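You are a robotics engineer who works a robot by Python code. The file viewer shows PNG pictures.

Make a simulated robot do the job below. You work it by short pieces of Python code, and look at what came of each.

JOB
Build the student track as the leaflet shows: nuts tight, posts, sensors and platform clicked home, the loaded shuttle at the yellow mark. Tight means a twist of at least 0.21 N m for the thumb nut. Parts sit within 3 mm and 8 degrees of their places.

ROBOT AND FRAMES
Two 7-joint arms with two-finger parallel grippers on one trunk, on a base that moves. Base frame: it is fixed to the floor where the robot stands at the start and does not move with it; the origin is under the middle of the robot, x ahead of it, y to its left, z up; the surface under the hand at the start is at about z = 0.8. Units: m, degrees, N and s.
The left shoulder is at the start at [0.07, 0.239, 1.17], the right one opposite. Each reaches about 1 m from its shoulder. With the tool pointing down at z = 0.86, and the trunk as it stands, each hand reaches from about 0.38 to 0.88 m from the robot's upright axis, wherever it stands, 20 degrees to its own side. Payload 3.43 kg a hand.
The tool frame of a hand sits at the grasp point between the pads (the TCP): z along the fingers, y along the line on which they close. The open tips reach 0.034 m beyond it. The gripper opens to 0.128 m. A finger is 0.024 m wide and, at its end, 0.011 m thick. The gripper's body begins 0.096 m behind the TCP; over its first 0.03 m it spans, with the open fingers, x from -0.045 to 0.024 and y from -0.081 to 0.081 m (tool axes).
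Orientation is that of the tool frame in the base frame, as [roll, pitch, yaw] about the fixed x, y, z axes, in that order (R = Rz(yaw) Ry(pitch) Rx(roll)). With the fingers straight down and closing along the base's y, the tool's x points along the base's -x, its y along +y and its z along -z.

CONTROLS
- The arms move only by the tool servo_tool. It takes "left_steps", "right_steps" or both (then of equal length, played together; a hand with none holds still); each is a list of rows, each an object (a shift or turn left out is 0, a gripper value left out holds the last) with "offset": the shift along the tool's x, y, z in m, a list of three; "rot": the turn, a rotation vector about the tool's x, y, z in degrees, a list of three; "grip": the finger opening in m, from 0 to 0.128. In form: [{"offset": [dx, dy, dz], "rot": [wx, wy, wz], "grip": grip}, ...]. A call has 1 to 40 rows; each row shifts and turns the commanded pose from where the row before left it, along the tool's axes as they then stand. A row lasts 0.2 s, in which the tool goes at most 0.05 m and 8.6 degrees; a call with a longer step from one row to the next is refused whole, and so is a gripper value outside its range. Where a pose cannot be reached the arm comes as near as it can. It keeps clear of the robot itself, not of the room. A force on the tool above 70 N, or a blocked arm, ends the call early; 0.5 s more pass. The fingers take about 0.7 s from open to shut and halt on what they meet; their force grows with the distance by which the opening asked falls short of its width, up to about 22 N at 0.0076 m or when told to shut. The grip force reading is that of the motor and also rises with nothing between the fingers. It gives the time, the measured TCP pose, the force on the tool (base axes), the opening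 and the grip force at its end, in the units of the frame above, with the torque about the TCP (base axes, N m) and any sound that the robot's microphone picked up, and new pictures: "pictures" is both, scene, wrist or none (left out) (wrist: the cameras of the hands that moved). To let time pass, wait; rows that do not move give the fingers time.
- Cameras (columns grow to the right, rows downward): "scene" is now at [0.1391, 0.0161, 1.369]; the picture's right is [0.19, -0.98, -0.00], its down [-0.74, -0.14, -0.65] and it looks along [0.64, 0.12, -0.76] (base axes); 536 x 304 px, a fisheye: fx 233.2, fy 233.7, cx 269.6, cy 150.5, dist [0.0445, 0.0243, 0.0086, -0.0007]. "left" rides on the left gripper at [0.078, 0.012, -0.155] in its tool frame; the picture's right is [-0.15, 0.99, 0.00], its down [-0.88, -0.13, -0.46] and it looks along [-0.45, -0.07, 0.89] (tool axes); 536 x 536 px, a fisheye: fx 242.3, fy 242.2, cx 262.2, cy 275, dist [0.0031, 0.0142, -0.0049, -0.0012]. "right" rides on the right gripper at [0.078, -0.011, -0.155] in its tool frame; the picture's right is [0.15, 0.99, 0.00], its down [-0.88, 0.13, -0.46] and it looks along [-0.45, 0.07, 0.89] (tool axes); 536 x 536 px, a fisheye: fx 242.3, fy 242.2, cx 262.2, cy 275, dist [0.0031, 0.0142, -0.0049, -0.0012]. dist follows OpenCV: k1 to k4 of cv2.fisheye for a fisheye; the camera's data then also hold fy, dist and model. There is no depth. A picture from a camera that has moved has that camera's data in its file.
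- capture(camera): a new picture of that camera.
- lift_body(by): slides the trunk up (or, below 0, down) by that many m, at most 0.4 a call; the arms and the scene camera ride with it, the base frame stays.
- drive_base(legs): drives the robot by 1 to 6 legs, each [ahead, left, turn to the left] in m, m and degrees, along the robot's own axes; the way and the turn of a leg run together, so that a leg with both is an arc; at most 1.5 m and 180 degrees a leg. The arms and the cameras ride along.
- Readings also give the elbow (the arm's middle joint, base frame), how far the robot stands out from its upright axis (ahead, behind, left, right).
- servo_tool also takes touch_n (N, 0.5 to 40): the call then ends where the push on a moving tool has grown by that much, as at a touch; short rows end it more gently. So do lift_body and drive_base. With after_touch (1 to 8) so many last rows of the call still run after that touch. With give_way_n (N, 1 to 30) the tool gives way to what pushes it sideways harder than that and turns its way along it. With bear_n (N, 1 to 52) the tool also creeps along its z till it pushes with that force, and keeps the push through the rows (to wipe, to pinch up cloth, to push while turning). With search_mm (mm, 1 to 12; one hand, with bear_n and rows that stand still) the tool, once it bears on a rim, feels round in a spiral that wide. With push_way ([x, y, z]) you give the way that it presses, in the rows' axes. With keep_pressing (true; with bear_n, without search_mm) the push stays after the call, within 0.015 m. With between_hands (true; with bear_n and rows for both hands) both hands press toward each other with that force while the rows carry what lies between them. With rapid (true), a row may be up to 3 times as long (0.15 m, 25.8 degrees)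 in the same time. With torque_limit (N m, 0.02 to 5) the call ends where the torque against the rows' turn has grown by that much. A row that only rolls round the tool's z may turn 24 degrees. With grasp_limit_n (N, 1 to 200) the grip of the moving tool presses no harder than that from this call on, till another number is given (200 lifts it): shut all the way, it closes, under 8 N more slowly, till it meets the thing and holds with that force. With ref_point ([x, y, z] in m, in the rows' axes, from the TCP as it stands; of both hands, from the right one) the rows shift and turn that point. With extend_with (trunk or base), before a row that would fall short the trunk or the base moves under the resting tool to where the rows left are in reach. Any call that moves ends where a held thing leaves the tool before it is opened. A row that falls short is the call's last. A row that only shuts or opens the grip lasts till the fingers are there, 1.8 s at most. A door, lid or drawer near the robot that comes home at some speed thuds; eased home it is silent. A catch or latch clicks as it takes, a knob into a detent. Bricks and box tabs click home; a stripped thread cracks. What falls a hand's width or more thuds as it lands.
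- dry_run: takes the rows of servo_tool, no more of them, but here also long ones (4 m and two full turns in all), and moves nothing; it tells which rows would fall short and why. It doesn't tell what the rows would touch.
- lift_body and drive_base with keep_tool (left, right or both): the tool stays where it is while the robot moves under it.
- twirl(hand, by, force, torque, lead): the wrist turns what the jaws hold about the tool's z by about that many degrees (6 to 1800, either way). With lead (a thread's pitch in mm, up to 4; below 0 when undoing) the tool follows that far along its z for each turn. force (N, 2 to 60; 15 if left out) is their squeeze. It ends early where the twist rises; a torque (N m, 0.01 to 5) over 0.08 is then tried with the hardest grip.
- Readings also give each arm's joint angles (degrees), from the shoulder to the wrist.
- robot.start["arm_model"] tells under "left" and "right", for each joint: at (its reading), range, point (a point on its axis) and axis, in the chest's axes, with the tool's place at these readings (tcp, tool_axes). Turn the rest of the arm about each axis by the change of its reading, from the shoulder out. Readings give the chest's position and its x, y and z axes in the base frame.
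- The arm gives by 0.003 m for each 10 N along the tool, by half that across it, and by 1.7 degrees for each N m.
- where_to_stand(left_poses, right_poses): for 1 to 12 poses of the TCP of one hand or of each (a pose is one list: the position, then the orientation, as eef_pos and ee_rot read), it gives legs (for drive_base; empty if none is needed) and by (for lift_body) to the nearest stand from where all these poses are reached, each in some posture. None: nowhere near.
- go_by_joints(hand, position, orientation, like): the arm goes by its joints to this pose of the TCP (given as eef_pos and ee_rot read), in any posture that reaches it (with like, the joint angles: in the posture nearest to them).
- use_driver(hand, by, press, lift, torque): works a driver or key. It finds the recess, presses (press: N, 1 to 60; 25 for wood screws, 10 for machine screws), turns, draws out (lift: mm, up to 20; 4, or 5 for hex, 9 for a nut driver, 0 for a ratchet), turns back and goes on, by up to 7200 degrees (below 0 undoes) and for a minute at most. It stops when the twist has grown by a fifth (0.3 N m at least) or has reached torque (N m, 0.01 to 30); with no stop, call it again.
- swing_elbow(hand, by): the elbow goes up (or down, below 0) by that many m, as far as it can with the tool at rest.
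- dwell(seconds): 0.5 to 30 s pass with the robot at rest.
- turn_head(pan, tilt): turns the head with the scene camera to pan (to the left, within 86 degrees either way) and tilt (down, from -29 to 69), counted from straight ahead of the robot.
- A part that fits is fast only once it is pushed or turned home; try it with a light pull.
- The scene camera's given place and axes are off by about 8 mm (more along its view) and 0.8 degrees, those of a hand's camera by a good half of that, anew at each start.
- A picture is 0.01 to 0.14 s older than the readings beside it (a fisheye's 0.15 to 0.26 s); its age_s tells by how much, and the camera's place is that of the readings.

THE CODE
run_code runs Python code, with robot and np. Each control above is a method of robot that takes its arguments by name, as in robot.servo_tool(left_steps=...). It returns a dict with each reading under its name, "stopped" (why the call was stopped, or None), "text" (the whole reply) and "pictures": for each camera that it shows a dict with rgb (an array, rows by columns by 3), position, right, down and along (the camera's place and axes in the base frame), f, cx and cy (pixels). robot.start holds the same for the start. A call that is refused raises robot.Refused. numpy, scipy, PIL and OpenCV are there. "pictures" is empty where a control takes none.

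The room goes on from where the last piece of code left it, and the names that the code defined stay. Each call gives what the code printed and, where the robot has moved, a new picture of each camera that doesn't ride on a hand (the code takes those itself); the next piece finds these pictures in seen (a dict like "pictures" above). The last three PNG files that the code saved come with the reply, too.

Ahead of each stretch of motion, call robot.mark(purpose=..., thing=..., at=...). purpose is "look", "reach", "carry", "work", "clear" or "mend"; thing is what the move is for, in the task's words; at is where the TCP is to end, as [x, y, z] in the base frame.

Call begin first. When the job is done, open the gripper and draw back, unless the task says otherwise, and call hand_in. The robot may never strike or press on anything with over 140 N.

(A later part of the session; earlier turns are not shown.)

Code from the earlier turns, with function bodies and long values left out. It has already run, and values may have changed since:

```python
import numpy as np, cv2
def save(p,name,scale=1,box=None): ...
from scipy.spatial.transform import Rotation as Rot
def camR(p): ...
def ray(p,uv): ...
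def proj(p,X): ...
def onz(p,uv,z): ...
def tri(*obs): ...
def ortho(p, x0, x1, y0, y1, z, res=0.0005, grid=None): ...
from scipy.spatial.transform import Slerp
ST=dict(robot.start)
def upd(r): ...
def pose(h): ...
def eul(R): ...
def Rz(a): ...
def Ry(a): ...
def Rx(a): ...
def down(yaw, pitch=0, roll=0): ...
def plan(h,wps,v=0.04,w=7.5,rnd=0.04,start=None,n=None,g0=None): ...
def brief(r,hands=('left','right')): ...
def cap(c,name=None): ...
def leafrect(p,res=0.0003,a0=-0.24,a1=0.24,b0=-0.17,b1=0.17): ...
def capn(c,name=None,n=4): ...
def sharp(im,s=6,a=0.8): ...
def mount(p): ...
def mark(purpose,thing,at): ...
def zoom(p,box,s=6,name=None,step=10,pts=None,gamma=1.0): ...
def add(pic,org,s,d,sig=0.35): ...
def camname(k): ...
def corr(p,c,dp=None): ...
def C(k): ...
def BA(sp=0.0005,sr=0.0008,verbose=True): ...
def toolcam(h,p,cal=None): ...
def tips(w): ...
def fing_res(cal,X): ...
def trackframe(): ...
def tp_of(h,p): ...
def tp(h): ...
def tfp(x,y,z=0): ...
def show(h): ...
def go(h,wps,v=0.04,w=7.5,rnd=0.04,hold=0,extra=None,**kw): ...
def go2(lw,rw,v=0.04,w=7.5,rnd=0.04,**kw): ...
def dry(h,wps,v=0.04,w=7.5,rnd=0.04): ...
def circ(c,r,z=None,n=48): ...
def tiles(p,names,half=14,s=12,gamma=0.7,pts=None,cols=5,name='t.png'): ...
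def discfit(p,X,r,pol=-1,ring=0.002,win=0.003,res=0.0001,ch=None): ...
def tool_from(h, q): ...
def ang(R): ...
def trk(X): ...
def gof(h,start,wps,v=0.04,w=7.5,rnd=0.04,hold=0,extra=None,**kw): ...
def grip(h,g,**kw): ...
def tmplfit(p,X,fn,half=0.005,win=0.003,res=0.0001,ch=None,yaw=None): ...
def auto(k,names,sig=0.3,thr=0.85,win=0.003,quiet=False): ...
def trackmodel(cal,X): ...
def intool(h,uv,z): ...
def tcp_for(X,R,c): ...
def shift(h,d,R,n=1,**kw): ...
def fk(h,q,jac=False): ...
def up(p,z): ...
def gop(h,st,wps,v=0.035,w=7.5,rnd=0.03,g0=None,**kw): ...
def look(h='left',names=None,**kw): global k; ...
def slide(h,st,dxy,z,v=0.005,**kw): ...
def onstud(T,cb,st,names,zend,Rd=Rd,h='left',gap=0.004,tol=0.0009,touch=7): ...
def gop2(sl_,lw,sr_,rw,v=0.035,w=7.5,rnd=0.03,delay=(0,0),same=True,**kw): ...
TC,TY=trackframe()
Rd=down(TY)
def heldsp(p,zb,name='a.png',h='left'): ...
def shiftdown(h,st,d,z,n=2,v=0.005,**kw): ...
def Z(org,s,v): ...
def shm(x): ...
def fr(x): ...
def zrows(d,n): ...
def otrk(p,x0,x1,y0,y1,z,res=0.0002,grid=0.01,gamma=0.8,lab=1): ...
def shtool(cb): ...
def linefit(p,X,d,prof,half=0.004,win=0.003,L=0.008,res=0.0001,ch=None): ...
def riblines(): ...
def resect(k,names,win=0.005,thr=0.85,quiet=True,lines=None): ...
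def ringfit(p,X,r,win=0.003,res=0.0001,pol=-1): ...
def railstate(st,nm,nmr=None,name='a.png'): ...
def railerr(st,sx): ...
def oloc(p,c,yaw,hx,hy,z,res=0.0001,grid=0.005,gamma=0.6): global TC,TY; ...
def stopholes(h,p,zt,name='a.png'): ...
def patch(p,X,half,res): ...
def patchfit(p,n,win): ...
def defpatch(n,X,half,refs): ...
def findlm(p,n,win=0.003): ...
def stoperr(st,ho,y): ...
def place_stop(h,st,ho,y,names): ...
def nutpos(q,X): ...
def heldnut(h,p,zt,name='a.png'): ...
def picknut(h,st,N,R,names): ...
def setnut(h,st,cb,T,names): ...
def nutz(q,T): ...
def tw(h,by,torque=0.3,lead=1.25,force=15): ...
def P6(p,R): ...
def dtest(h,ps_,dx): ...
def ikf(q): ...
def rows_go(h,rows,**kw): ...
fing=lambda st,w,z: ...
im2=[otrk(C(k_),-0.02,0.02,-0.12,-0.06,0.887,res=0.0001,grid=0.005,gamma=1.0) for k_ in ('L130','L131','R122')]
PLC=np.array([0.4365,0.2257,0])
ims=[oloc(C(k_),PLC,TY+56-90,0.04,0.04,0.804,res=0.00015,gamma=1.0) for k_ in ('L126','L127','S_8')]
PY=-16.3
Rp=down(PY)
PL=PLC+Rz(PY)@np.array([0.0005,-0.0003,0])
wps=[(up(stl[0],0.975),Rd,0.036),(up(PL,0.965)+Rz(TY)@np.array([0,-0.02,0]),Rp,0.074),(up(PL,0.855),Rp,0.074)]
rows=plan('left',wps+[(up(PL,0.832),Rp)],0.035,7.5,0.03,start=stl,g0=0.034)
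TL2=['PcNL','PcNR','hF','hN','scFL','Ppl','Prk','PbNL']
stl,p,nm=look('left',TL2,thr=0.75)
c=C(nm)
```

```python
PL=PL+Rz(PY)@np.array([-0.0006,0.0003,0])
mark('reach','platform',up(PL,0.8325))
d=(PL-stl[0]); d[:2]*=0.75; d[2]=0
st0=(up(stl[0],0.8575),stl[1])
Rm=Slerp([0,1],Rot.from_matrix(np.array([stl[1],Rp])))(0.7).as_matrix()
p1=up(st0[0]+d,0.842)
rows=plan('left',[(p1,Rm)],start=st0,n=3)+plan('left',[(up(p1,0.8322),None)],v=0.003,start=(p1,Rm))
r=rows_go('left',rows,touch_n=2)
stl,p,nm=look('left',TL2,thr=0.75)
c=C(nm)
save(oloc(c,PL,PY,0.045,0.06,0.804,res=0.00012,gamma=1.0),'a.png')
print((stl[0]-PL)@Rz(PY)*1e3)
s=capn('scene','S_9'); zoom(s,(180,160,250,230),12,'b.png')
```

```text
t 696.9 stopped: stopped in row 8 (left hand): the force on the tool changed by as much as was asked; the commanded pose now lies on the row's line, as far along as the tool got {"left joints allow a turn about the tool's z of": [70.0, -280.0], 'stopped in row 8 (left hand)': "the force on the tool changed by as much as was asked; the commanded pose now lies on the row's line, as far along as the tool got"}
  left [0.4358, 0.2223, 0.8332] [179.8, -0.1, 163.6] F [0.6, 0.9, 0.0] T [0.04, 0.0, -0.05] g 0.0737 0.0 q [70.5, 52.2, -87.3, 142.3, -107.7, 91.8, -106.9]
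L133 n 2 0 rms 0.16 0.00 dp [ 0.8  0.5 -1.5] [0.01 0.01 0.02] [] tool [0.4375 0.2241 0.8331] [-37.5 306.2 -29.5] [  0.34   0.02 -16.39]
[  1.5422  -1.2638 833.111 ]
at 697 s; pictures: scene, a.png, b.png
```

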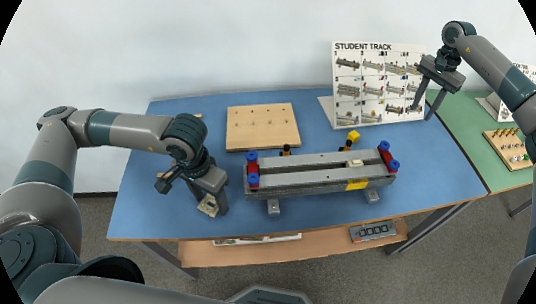

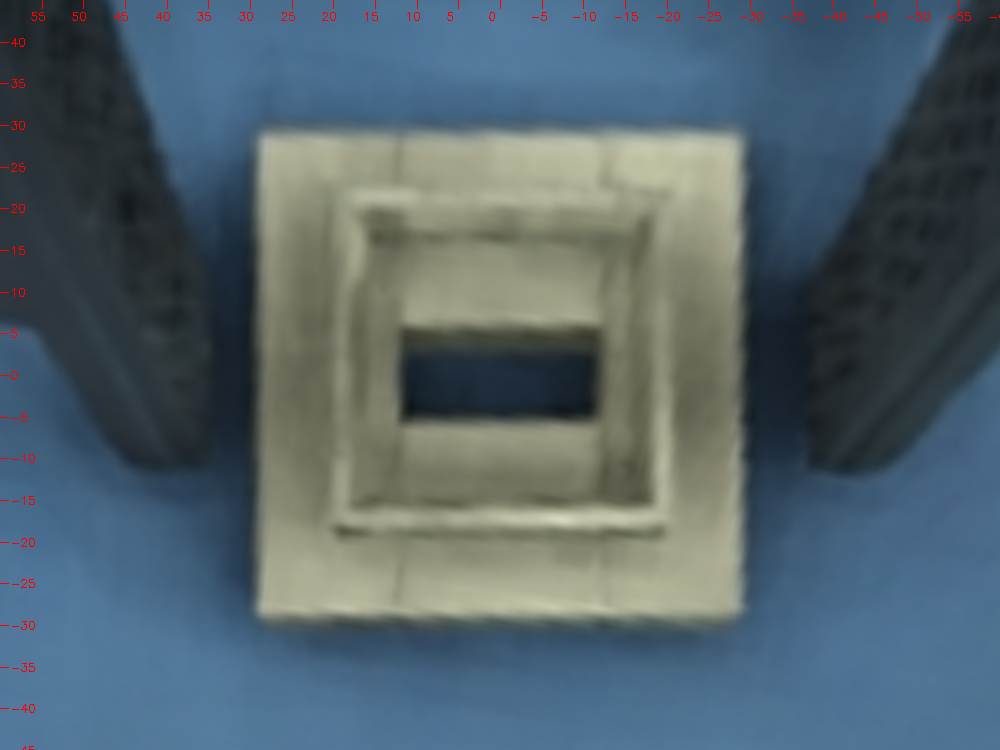

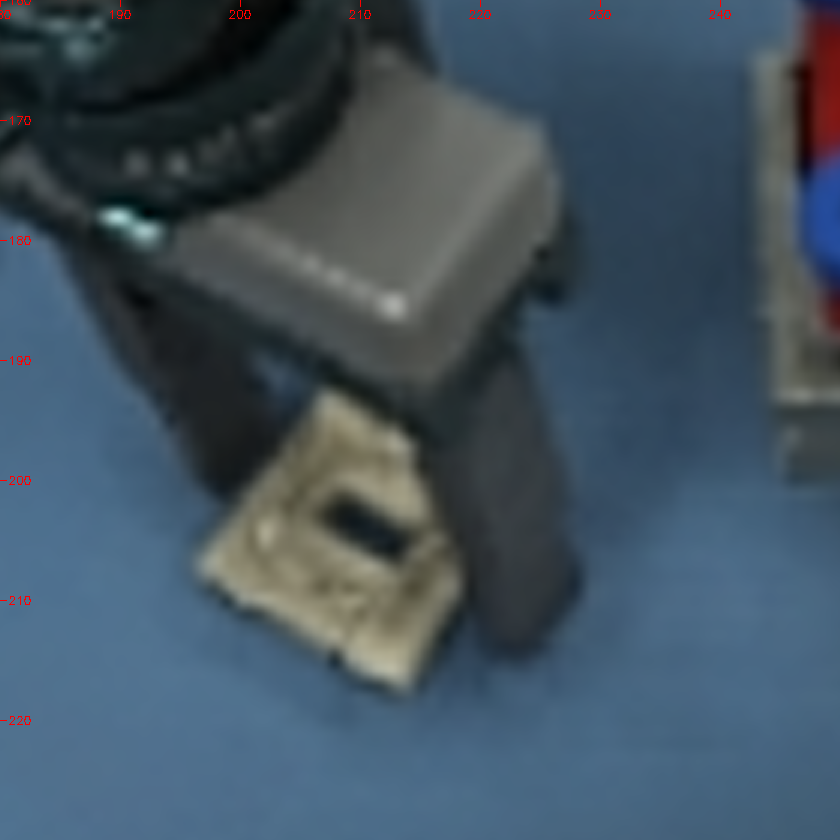

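```python
o=stl[1].T@(Rz(PY)@np.array([-0.0005,0.0006,0.0007]))
rows=[{'offset':[float(a) for a in o],'grip':0.064},{'grip':0.0}]
r=upd(robot.servo_tool(left_steps=rows)); brief(r,['left'])
stl,p,nm=look('left',['PcNL','PcNR','hF','hN','scFL','Prk','PbNL','Ppl'],thr=0.75)
nmP=nm
def tortho(h,p,z,hx=0.04,hy=0.05,res=0.0001,grid=0.005,gamma=1.0):
    q=toolcam(h,p)
    xs=np.arange(-hx,hx,res); ys=np.arange(hy,-hy,-res)
    G=np.stack(np.broadcast_arrays(xs[:,None],ys[None,:],z),-1)
    uv=proj(q,G).astype(np.float32); im=cv2.remap((255*(p['rgb']/255.)**gamma).astype(np.uint8),uv[...,0],uv[...,1],cv2.INTER_CUBIC)
    for x in np.arange(-hx,hx,grid):
        r=int(round((x+hx)/res)); cv2.line(im,(0,r),(8,r),(255,0,0),1); cv2.putText(im,'%d'%round(x*1e3),(10,r+4),0,0.38,(255,0,0),1)
    for y in np.arange(-hy,hy,grid):
        c=int(round((hy-y)/res)); cv2.line(im,(c,0),(c,8),(255,0,0),1); cv2.putText(im,'%d'%round(y*1e3),(c-12,20),0,0.38,(255,0,0),1)
    return im
save(tortho('left',p,0.0295),'a.png')
```

```text
t 697.8 stopped: None {"left joints allow a turn about the tool's z of": [70.0, -280.0]}
  left [0.4364, 0.2243, 0.8359] [179.8, -0.2, 163.5] F [0.2, 0.3, 0.3] T [0.07, 0.0, -0.05] g 0.0569 21.9 q [70.5, 52.4, -87.2, 142.4, -107.4, 91.9, -107.0]
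L134 n 2 0 rms 0.24 0.00 dp [ 0.7 -0.6 -1.4] [ 0.02  0.01 -0.02] [] tool [0.4382 0.2236 0.8335] [-36.9 305.6 -29.1] [  0.31   0.13 -16.54]
at 698 s; pictures: scene, a.png
```

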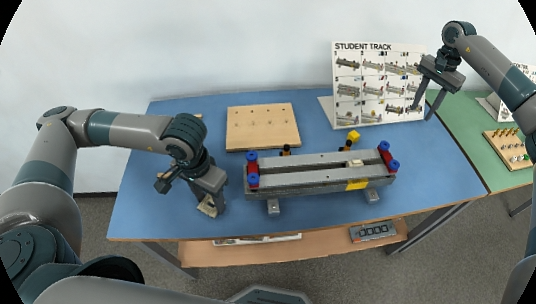

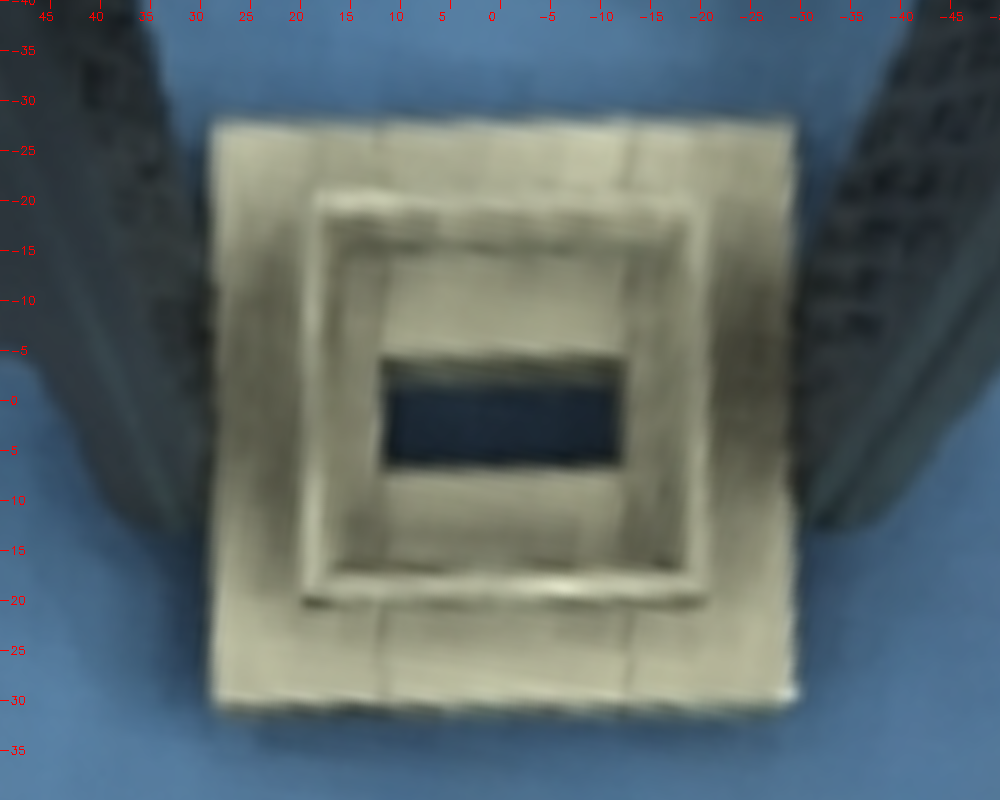

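```python
cp=np.array([0.0013,-0.0004,0.036])
TAB=up(tfp(-0.0005,-0.0888),0.8945)
tg=tcp_for(TAB+[0,0,0.010],Rd,cp)
mark('carry','platform to the shuttle',tg)
gop('left',stl,[(up(stl[0],0.985),None),(up(tg,0.985),Rd),(tg,Rd)],v=0.03,rnd=0.03)
TL=['PcNL','PcNR','hF','hN','scFR','scFL','Prk']
stl,p,nm=look('left',TL,thr=0.75)
c=C(nm)
b=stl[0]+stl[1]@cp; print('platform bottom',trk(b),'tab',trk(TAB))
save(tortho('left',p,0.0295),'a.png'); save(p,'b.png',2)
```

```text
t 703.2 stopped: None {"left joints allow a turn about the tool's z of": [90.0, -250.0]}
  left [0.5841, -0.1418, 0.9448] [-179.8, 0.1, -163.2] F [0.5, 0.3, 0.1] T [-0.01, 0.0, -0.02] g 0.0569 21.6 q [88.2, -1.3, -85.6, 90.3, -92.3, 94.1, -71.9]
L135 n 4 0 rms 0.15 0.00 dp [ 0.8 -0.3 -1. ] [-0.01 -0.01  0.03] [] tool [ 0.5858 -0.1424  0.9431] [ -0.5 -87.5  80.5] [-0.37 -0.09 16.66]
platform bottom [ -1.8 -88.1  44.5] tab [ -0.5 -88.8  31.9]
at 703 s; pictures: scene, a.png, b.png
```

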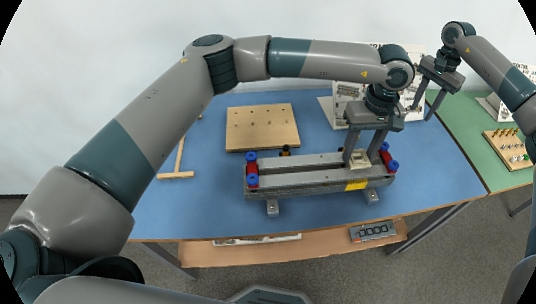

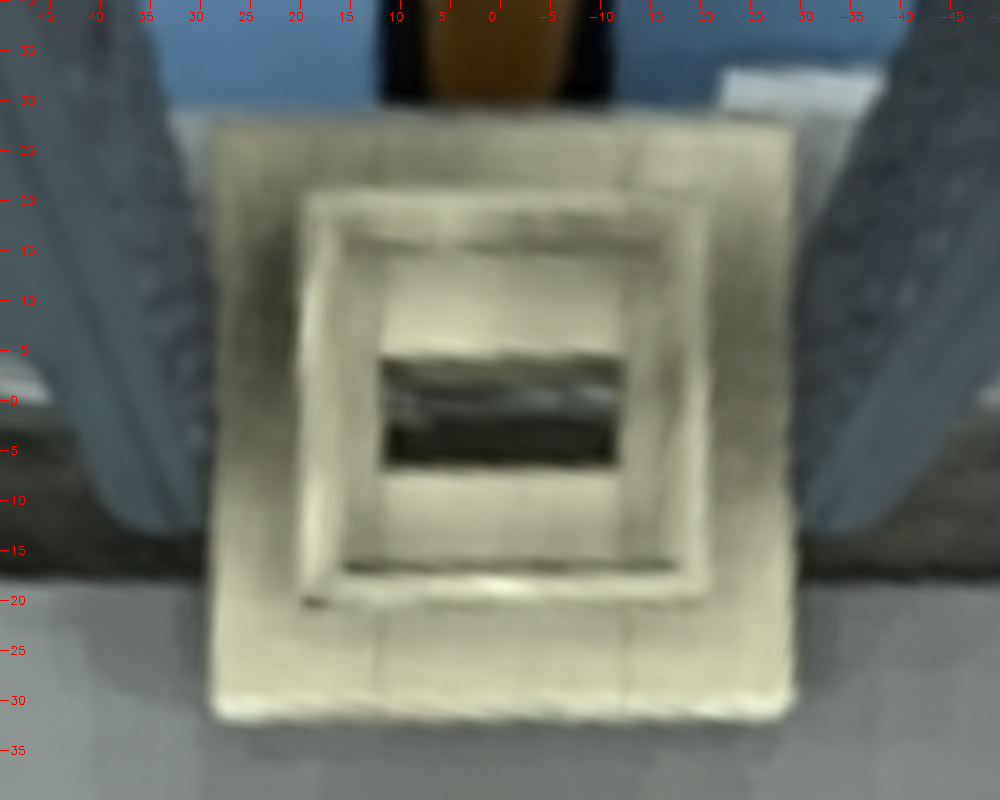

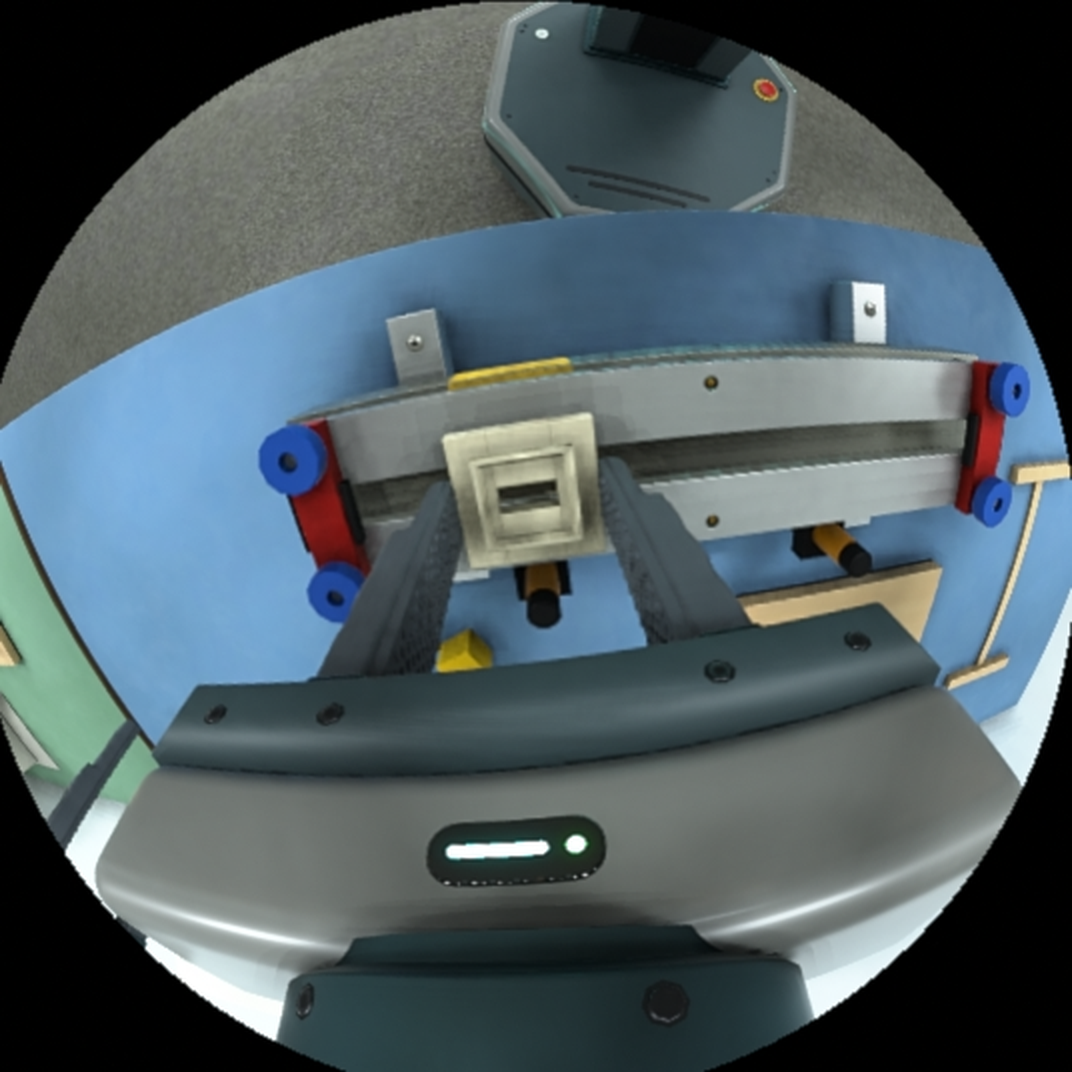

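```python
nmM=nm
save(otrk(c,-0.065,-0.035,-0.135,-0.045,0.852,res=0.0001,grid=0.005,gamma=1.0),'b.png')
d=(TAB-b)*0.6
r=shiftdown('left',stl,d,stl[0][2]-0.009,n=1,v=0.004,touch_n=2)
stl,p,nm=look('left',TL,thr=0.75)
c=C(nm)
b=stl[0]+stl[1]@cp; print('platform bottom',trk(b),'tab',trk(TAB))
save(tortho('left',p,0.0295),'a.png')
```

```text
t 704.5 stopped: None {"left joints allow a turn about the tool's z of": [90.0, -250.0]}
  left [0.5859, -0.1431, 0.9362] [-179.8, 0.1, -163.2] F [0.2, 0.6, 0.4] T [0.0, 0.02, 0.04] g 0.0569 22.0 q [87.6, -1.3, -86.1, 90.0, -92.9, 93.6, -72.2]
L136 n 4 0 rms 0.12 0.00 dp [ 0.2 -0.3  0.6] [-0.02 -0.01  0.03] [] tool [ 0.5871 -0.1419  0.9359] [  0.9 -87.4  73.3] [-0.3  -0.12 16.7 ]
platform bottom [ -0.3 -88.   37.3] tab [ -0.5 -88.8  31.9]
at 705 s; pictures: scene, b.png, a.png
```

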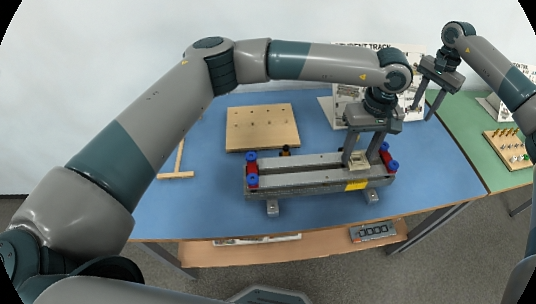

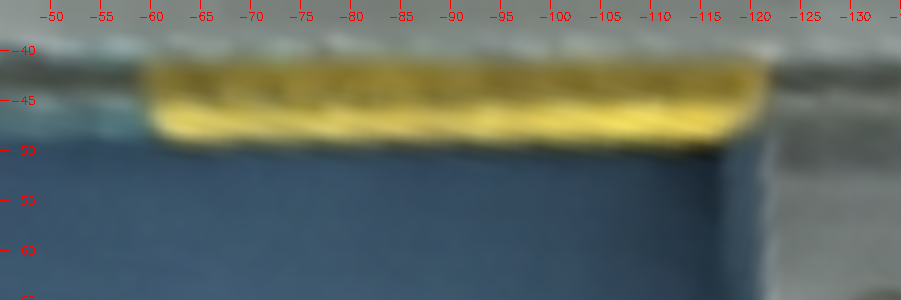

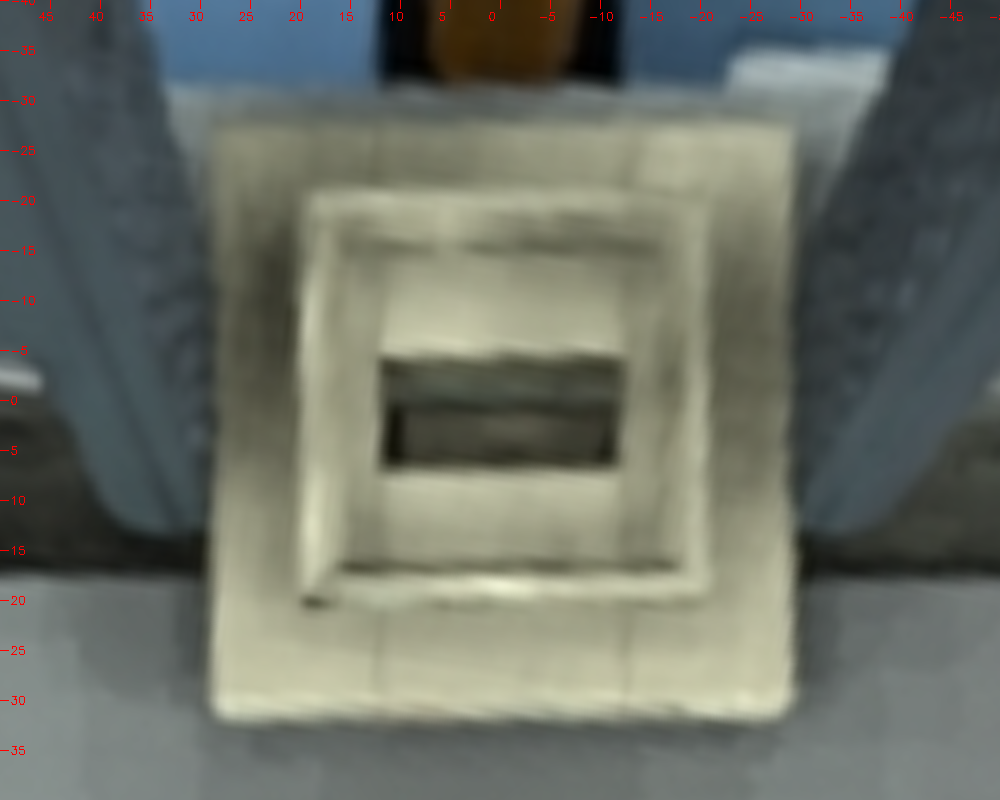

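```python
mark('work','press the platform onto the shuttle',up(tg,0.8875+0.036))
d=(TAB-b)*0.9
r=shiftdown('left',stl,d,0.8875+0.036-0.003,n=1,v=0.002,touch_n=5)
stl,p,nm=look('left',TL,thr=0.75)
c=C(nm)
b=stl[0]+stl[1]@cp; print('platform bottom',trk(b),'tab',trk(TAB))
save(tortho('left',p,0.0295),'a.png')
```

```text
t 706.9 stopped: stopped in row 9 (left hand): the force on the tool changed by as much as was asked; the commanded pose now lies on the row's line, as far along as the tool got {"left joints allow a turn about the tool's z of": [90.0, -250.0], 'heard': 'snap', 'stopped in row 9 (left hand)': "the force on the tool changed by as much as was asked; the commanded pose now lies on the row's line, as far along as the tool got"}
  left [0.5862, -0.1425, 0.9285] [-179.9, -0.1, -163.2] F [0.9, 1.4, 0.5] T [0.08, 0.04, -0.01] g 0.0569 21.7 q [87.0, -1.4, -86.7, 89.7, -93.4, 93.2, -72.4]
L137 n 4 0 rms 0.14 0.00 dp [ 0.6 -1.4 -1.6] [-0.03 -0.01  0.02] [] tool [ 0.5871 -0.1427  0.9262] [  0.6 -88.1  63.6] [-0.17 -0.09 16.63]
platform bottom [ -0.6 -88.6  27.6] tab [ -0.5 -88.8  31.9]
at 707 s; pictures: scene, a.png
```

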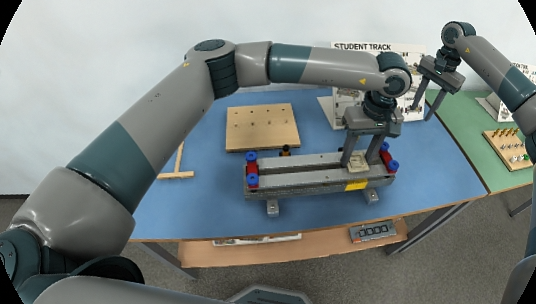

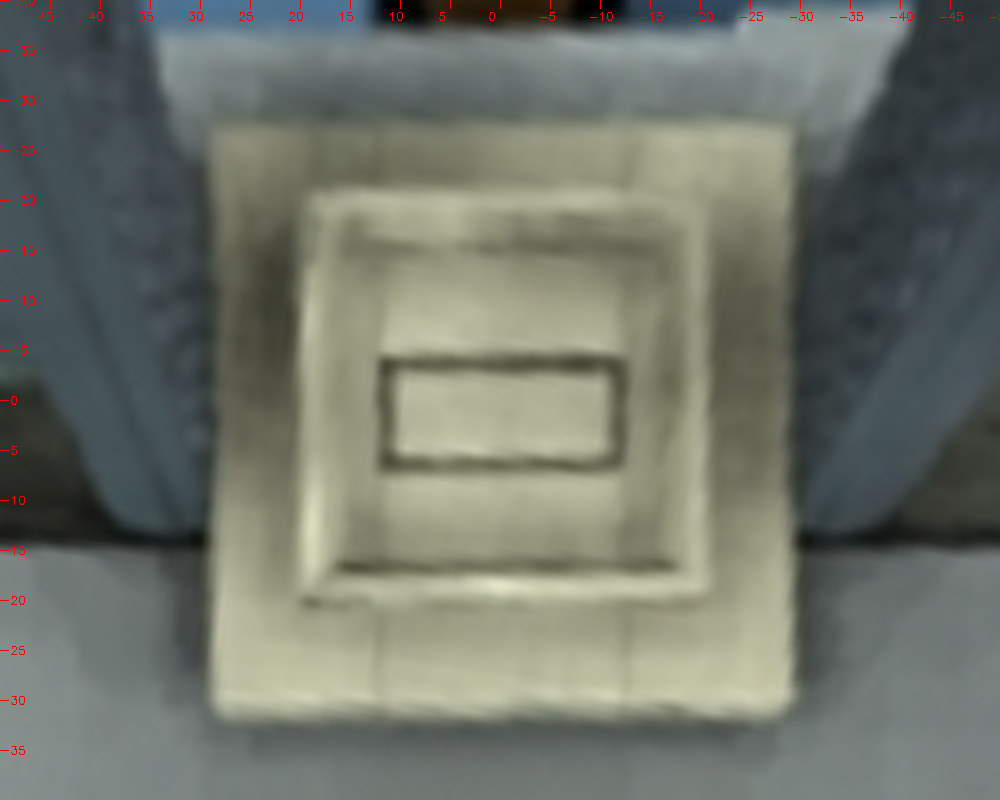

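```python
z_snap=ST['left_eef_pos'][2]; st_snap=stl
mark('work','light pull on the platform',stl[0]+[0,0,0.002])
r=rows_go('left',zrows(-0.005,8),touch_n=3)
stl,p,nm=look('left',TL,thr=0.75)
b=stl[0]+stl[1]@cp; print('platform bottom',trk(b),'tab',trk(TAB))
save(tortho('left',p,0.0295),'a.png')
```

```text
t 708.9 stopped: None {"left joints allow a turn about the tool's z of": [90.0, -250.0]}
  left [0.5852, -0.1431, 0.9324] [-179.7, 0.1, -163.3] F [0.1, 0.5, -1.8] T [0.0, 0.01, -0.01] g 0.0569 21.7 q [87.3, -1.3, -86.4, 90.1, -93.1, 93.3, -72.2]
L138 n 4 0 rms 0.13 0.00 dp [ 1.4 -0.3 -1.5] [-0.02 -0.02  0.02] [] tool [ 0.5873 -0.142   0.9303] [  1.1 -87.5  67.7] [-0.33 -0.13 16.69]
platform bottom [ -0.2 -88.1  31.7] tab [ -0.5 -88.8  31.9]
at 709 s; pictures: scene, a.png
```

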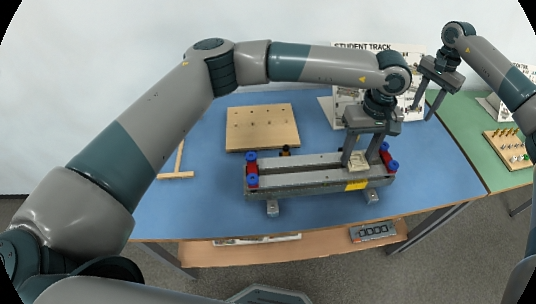

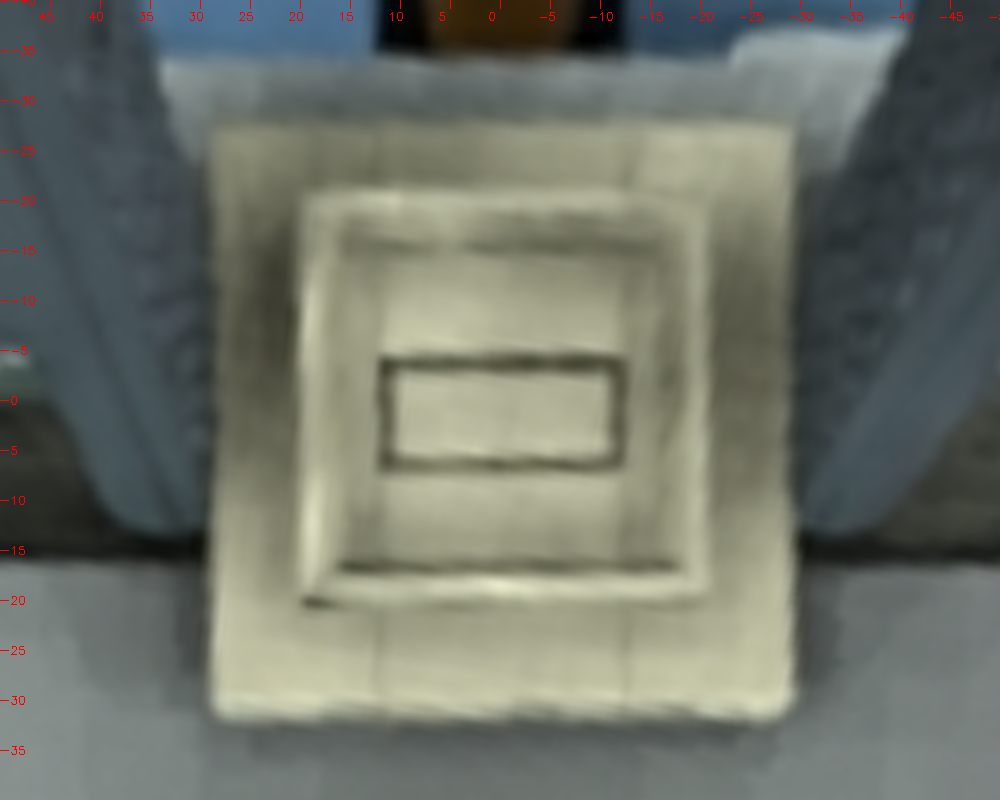

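```python
goal=tfp(-0.0002,-0.0898)
d=(goal-b); d[2]=0; d*=0.85
mark('carry','shuttle with platform at the yellow mark',st_snap[0]+d)
p1=stl[0]+d+[0,0,-0.002]
rows=plan('left',[(p1,None)],start=stl,n=2)+plan('left',[(p1+[0,0,-0.0045],None)],v=0.001,start=(p1,stl[1]))
r=rows_go('left',rows,touch_n=3)
stl,p,nm=look('left',TL,thr=0.75)
b=stl[0]+stl[1]@cp; print('platform bottom',trk(b),'goal',trk(goal))
save(tortho('left',p,0.0295),'a.png')
```

```text
t 710.9 stopped: None {"left joints allow a turn about the tool's z of": [90.0, -250.0]}
  left [0.5867, -0.1451, 0.928] [-179.8, 0.0, -163.3] F [0.4, -0.2, 2.0] T [0.08, 0.09, -0.03] g 0.0569 22.3 q [87.0, -1.6, -86.7, 89.4, -93.4, 93.1, -72.5]
L139 n 4 0 rms 0.19 0.00 dp [-0.  -1.  -1.2] [-0.03 -0.01  0.04] [] tool [ 0.5877 -0.1444  0.9261] [  0.8 -89.9  63.5] [-0.2  -0.02 16.64]
platform bottom [ -0.5 -90.4  27.5] goal [ -0.2 -89.8   0. ]
at 711 s; pictures: scene, a.png
```

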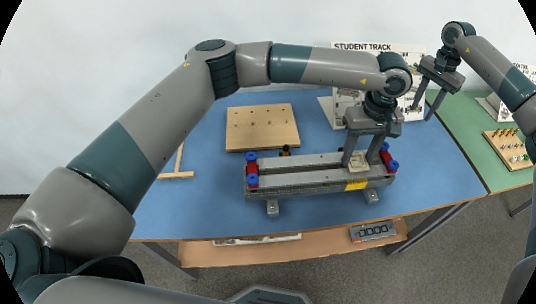

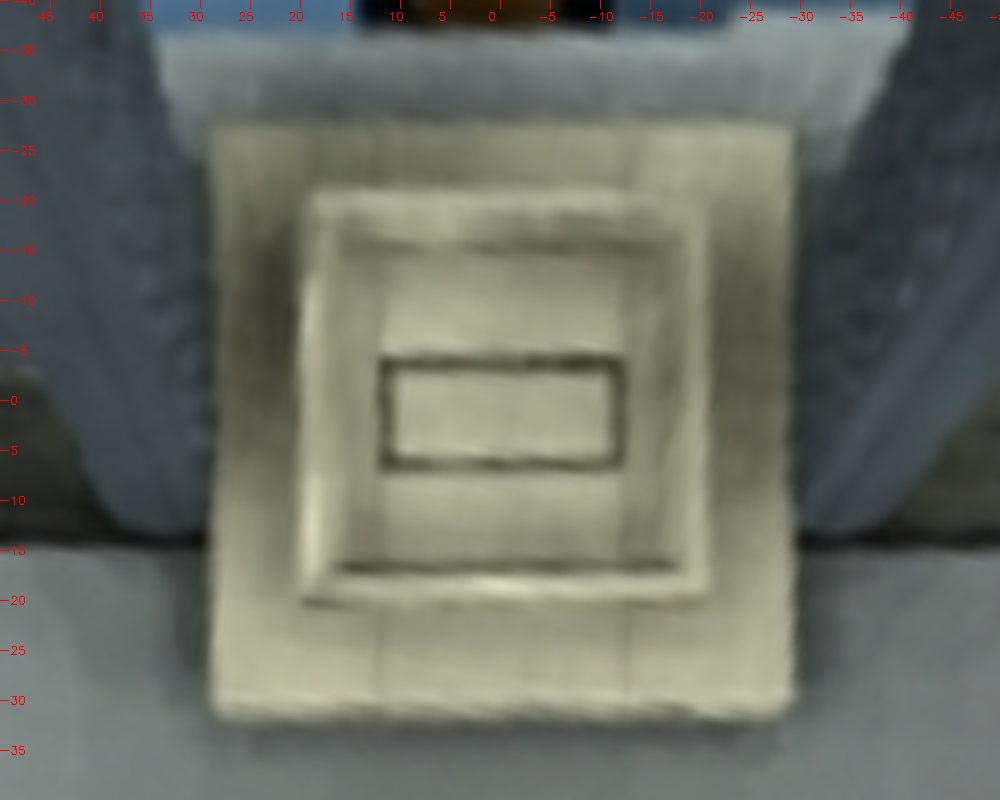

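```python
mark('clear','platform',up(stl[0],0.985))
r=upd(robot.servo_tool(left_steps=[{'offset':[0,0,-0.0006],'grip':0.069}])); brief(r,['left'])
stl,p,nm=look('left',TL,thr=0.75)
save(otrk(C(nm),-0.04,0.04,-0.14,-0.04,0.896,res=0.0001,grid=0.005,gamma=1.0),'a.png')
sr,p,nmr=look('right',['soR','PcNL','PcNR','hF','hN','scFR','Prk','Pcu'],thr=0.75)
CUB=np.array([0.762,-0.1655,0])+Rz(TY+26)@np.array([0.0002,0.0003,0]); CY=TY+26-90; Rc=down(CY)
LP=up(tfp(0.03,0.27),1.0)
lw=[(up(stl[0],0.995),Rd,0.069),(LP,Rd,0.069)]
rw=[(up(CUB,0.96)+Rz(TY)@np.array([0,-0.03,0]),Rc,0.046),(up(CUB,0.875),Rc,0.046)]
gop2(stl,lw,sr,rw,delay=(0,5),dry=True)
```

```text
t 711.8 stopped: None {"left joints allow a turn about the tool's z of": [90.0, -250.0]}
  left [0.5866, -0.1442, 0.9271] [-180.0, 0.0, -163.4] F [-0.2, 0.0, 0.8] T [-0.01, 0.04, 0.0] g 0.0688 0.1 q [87.0, -1.6, -86.7, 89.4, -93.4, 93.1, -72.5]
L140 n 5 0 rms 0.36 0.00 dp [-0.  -1.7 -1.4] [-0.01 -0.02  0.03] [('scFL', [0.3, 0.9])] tool [ 0.5874 -0.1447  0.9253] [  0.4 -90.1  62.8] [-0.07  0.03 16.6 ]
R141 n 2 0 rms 0.60 0.00 dp [ 0.3  1.3 -0.3] [ 0.01 -0.01  0.  ] [('Pcu', [0.0, -1.1])] tool [ 0.7775 -0.3595  0.9823] [ 120.8 -350.4  119.7] [ -0.03   0.13 -47.73]
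14 every row is in reach
at 712 s; pictures: scene, a.png
```

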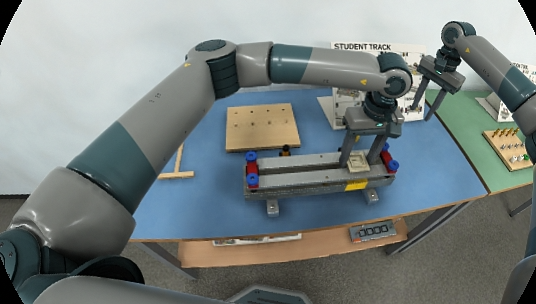

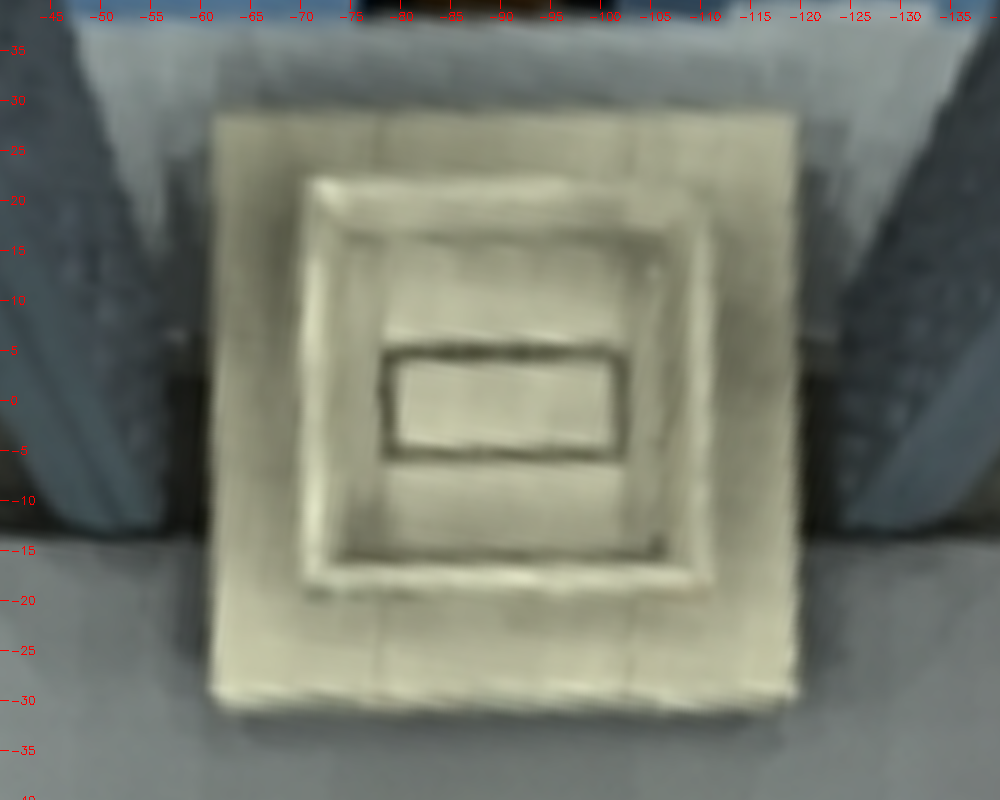

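```python
mark('reach','yellow cube (left hand draws back)',up(CUB,0.875))
gop2(stl,lw,sr,rw,v=0.03,delay=(0,5))
TR=['soR','PcNL','PcNR','hF','hN','scFR','Prk','Pcu','PbNL']
sr,p,nm=look('right',TR,thr=0.75)
c=C(nm)
save(oloc(c,CUB,CY,0.035,0.045,0.827,res=0.0001,gamma=1.0),'a.png'); save(p,'b.png',2)
print((sr[0]-CUB)@Rz(CY)*1e3)
```

```text
t 716.3 stopped: None {"left joints allow a turn about the tool's z of": [90.0, -250.0], "right joints allow a turn about the tool's z of": [260.0, -90.0]}
  left [0.5129, 0.2095, 1.0002] [-180.0, 0.0, -163.4] F [0.8, 0.4, 0.0] T [0.02, 0.0, -0.01] g 0.0688 0.1 q [88.4, 47.7, -76.2, 130.8, -82.7, 100.1, -79.7]
  right [0.7597, -0.1662, 0.8759] [-179.7, -0.1, 132.7] F [-1.5, 0.8, 0.3] T [-0.05, -0.01, 0.02] g 0.0456 0.0 q [80.2, 27.0, -82.3, 78.3, -99.4, 91.3, -82.2]
R142 n 1 0 rms 0.07 0.00 dp [-0.2  2.4 -0.7] [ 0.02  0.   -0.  ] [] tool [ 0.7616 -0.163   0.8751] [ 162.  -157.6   12.6] [ -0.09  -0.04 -47.26]
[ -1.7603   1.207  875.1285]
at 716 s; pictures: scene, a.png, b.png
```

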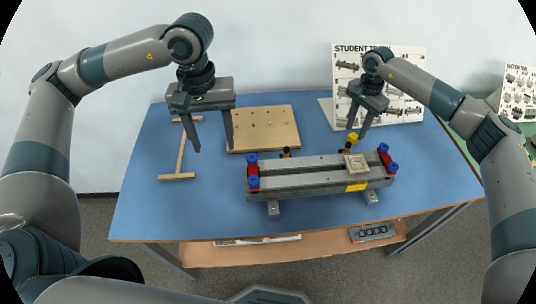

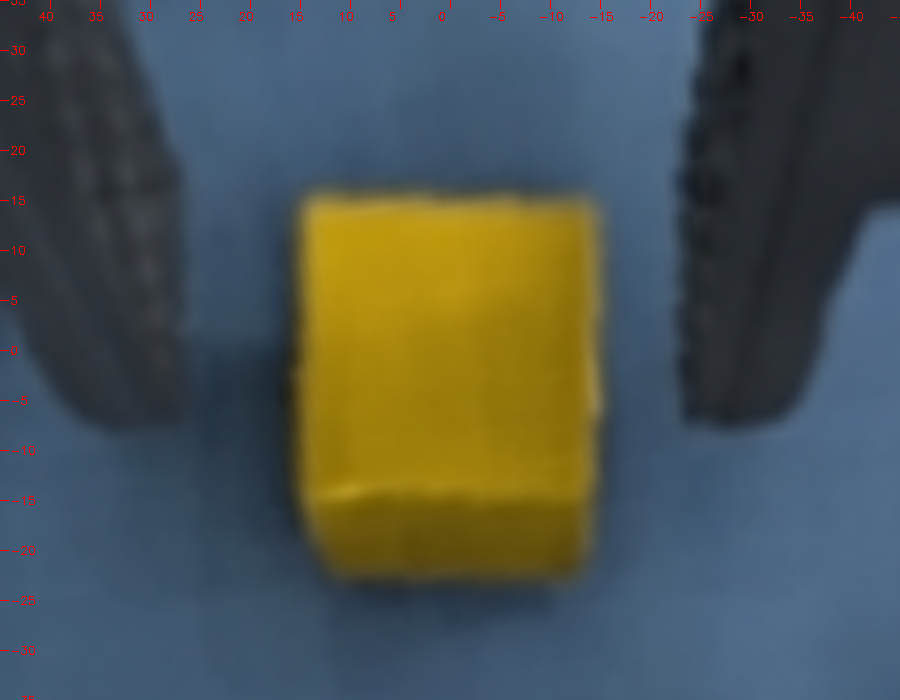

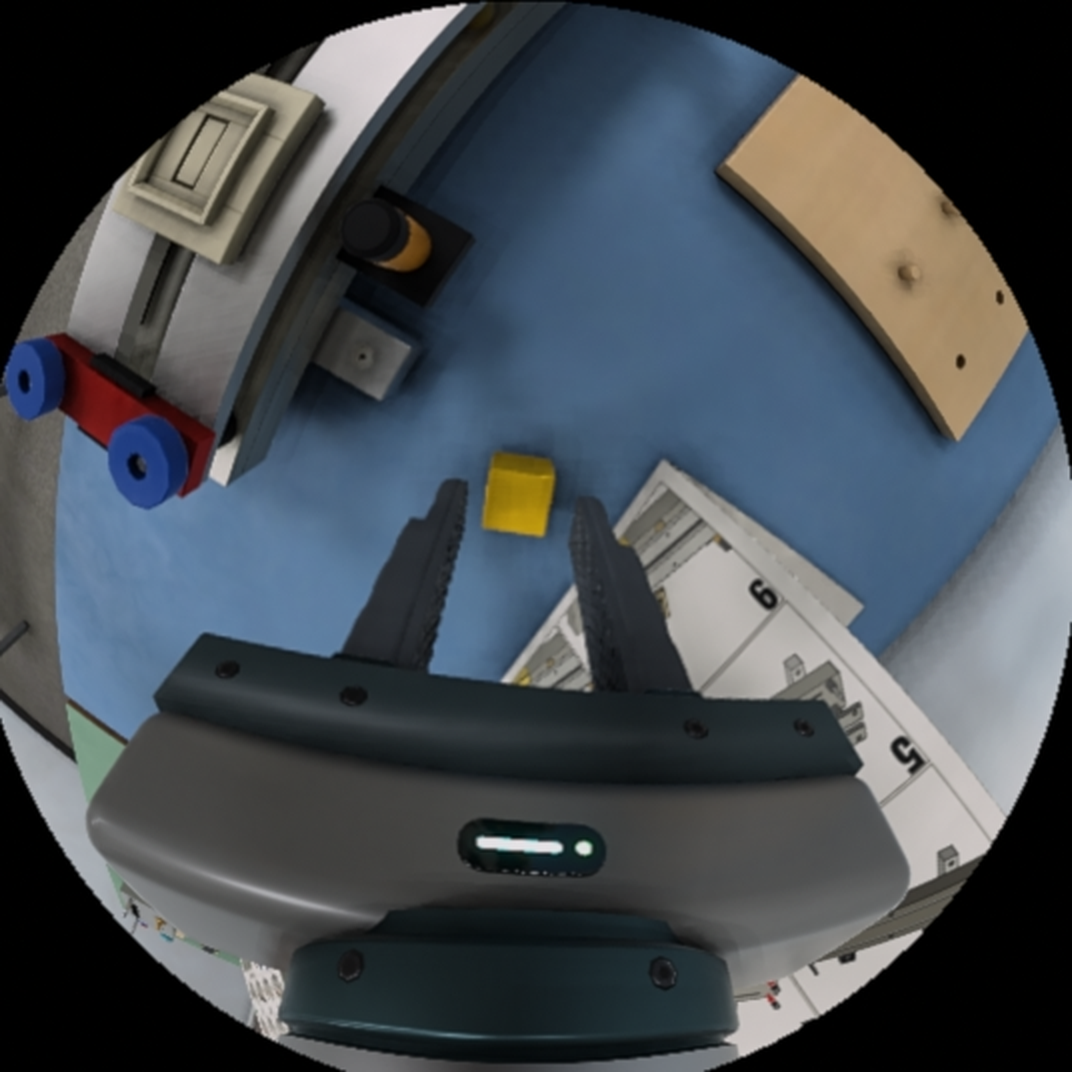

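```python
CUB=CUB+Rz(CY)@np.array([0.0005,0.0001,0])
tg=up(CUB,0.8435)
mark('reach','yellow cube',tg)
d=(tg-sr[0]); d[:2]*=0.7
gop('right',sr,[(sr[0]+d,Rc,0.042)],v=0.012)
grip('right',0.0,grasp_limit_n=200)
sr,p,nm=look('right',TR,thr=0.75)
save(tortho('right',p,0.8435-0.8272,hx=0.03,hy=0.04),'a.png')
print(sr[1].T@(up(CUB,0.8272)-sr[0])*1e3)
```

```text
t 717.7 stopped: None {"right joints allow a turn about the tool's z of": [260.0, -90.0]}
  right [0.7609, -0.1659, 0.8441] [179.9, 0.3, 132.8] F [-0.6, -0.2, 0.3] T [0.0, 0.0, 0.03] g 0.0426 0.1 q [77.9, 26.9, -83.2, 77.5, -101.3, 88.6, -82.7]
t 718.5 stopped: None {'left_mean force': [-0.08, 0.2, -0.27], 'right_mean force': [0.14, 0.2, -0.2], "right joints allow a turn about the tool's z of": [260.0, -90.0]}
  right [0.7616, -0.1683, 0.844] [179.9, 0.2, 132.8] F [0.1, 0.3, -0.2] T [0.0, -0.02, 0.02] g 0.0289 21.5 q [77.8, 27.0, -83.2, 77.5, -101.3, 88.6, -82.8]
R143 n 1 0 rms 0.05 0.00 dp [ 0.5  2.1 -0.8] [ 0.01 -0.   -0.  ] [] tool [ 0.762  -0.1664  0.8419] [ 161.4 -160.9  -20.6] [  0.1   -0.17 -47.23]
[ 0.4637  0.8854 14.7371]
at 719 s; pictures: scene, a.png
```

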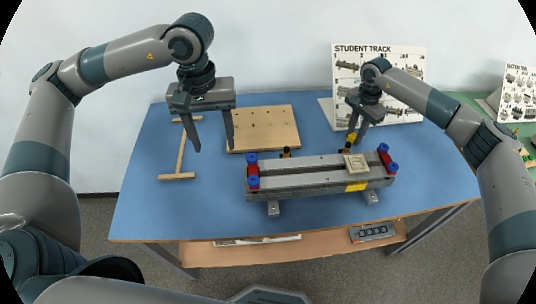

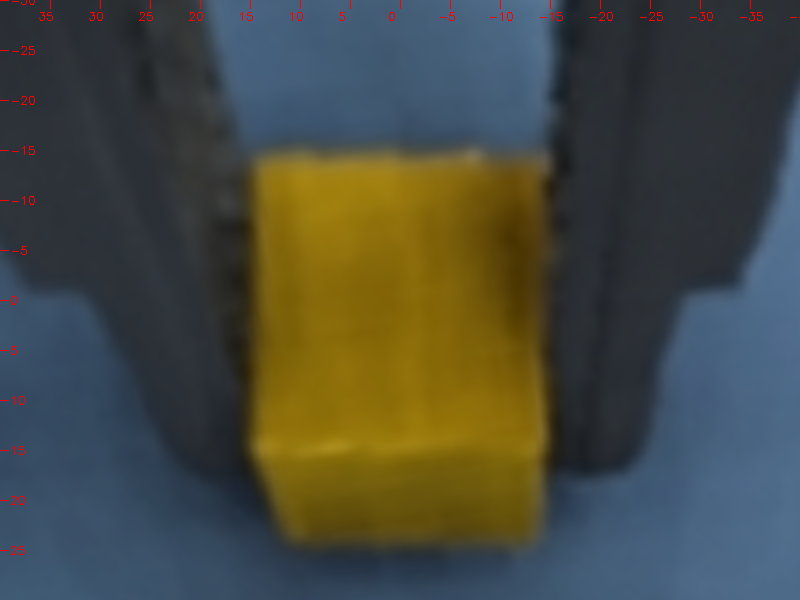

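```python
cc=np.array([0.0001,0.0002,0.046]); Rq=down(TY-90)
PT=up(tfp(-0.0003,-0.0903),0.896)
tg=tcp_for(PT+[0,0,0.013],Rq,cc)
mark('carry','yellow cube to the platform',tg)
gop('right',sr,[(up(sr[0],0.985),None),(up(tg,0.985),Rq),(tg,Rq)],v=0.028,rnd=0.03)
TR=['PcNL','PcNR','hF','hN','scFR','scFL','Prk','PbNL']
sr,p,nm=look('right',TR,thr=0.75)
c=C(nm)
b=sr[0]+sr[1]@cc; print('cube bottom',trk(b),'goal',trk(PT))
save(otrk(c,-0.045,0.045,-0.135,-0.045,0.896,res=0.0001,grid=0.005,gamma=1.0),'a.png'); save(p,'b.png',2)
```

```text
t 721.9 stopped: None {"right joints allow a turn about the tool's z of": [200.0, -140.0]}
  right [0.5875, -0.1487, 0.9568] [-179.7, -0.2, 106.5] F [-1.1, 0.1, -0.8] T [0.0, -0.01, 0.0] g 0.0289 22.0 q [83.3, 36.4, -78.0, 116.2, -91.2, 99.6, -27.4]
R144 n 6 0 rms 0.18 0.00 dp [ 0.9  0.8 -0.8] [-0.   -0.02  0.05] [] tool [ 0.5887 -0.1462  0.956 ] [  1.2 -91.9  93.5] [ -0.32   0.23 -73.42]
cube bottom [  1.1 -91.6  47.5] goal [ -0.3 -90.3  33.4]
at 722 s; pictures: scene, a.png, b.png
```

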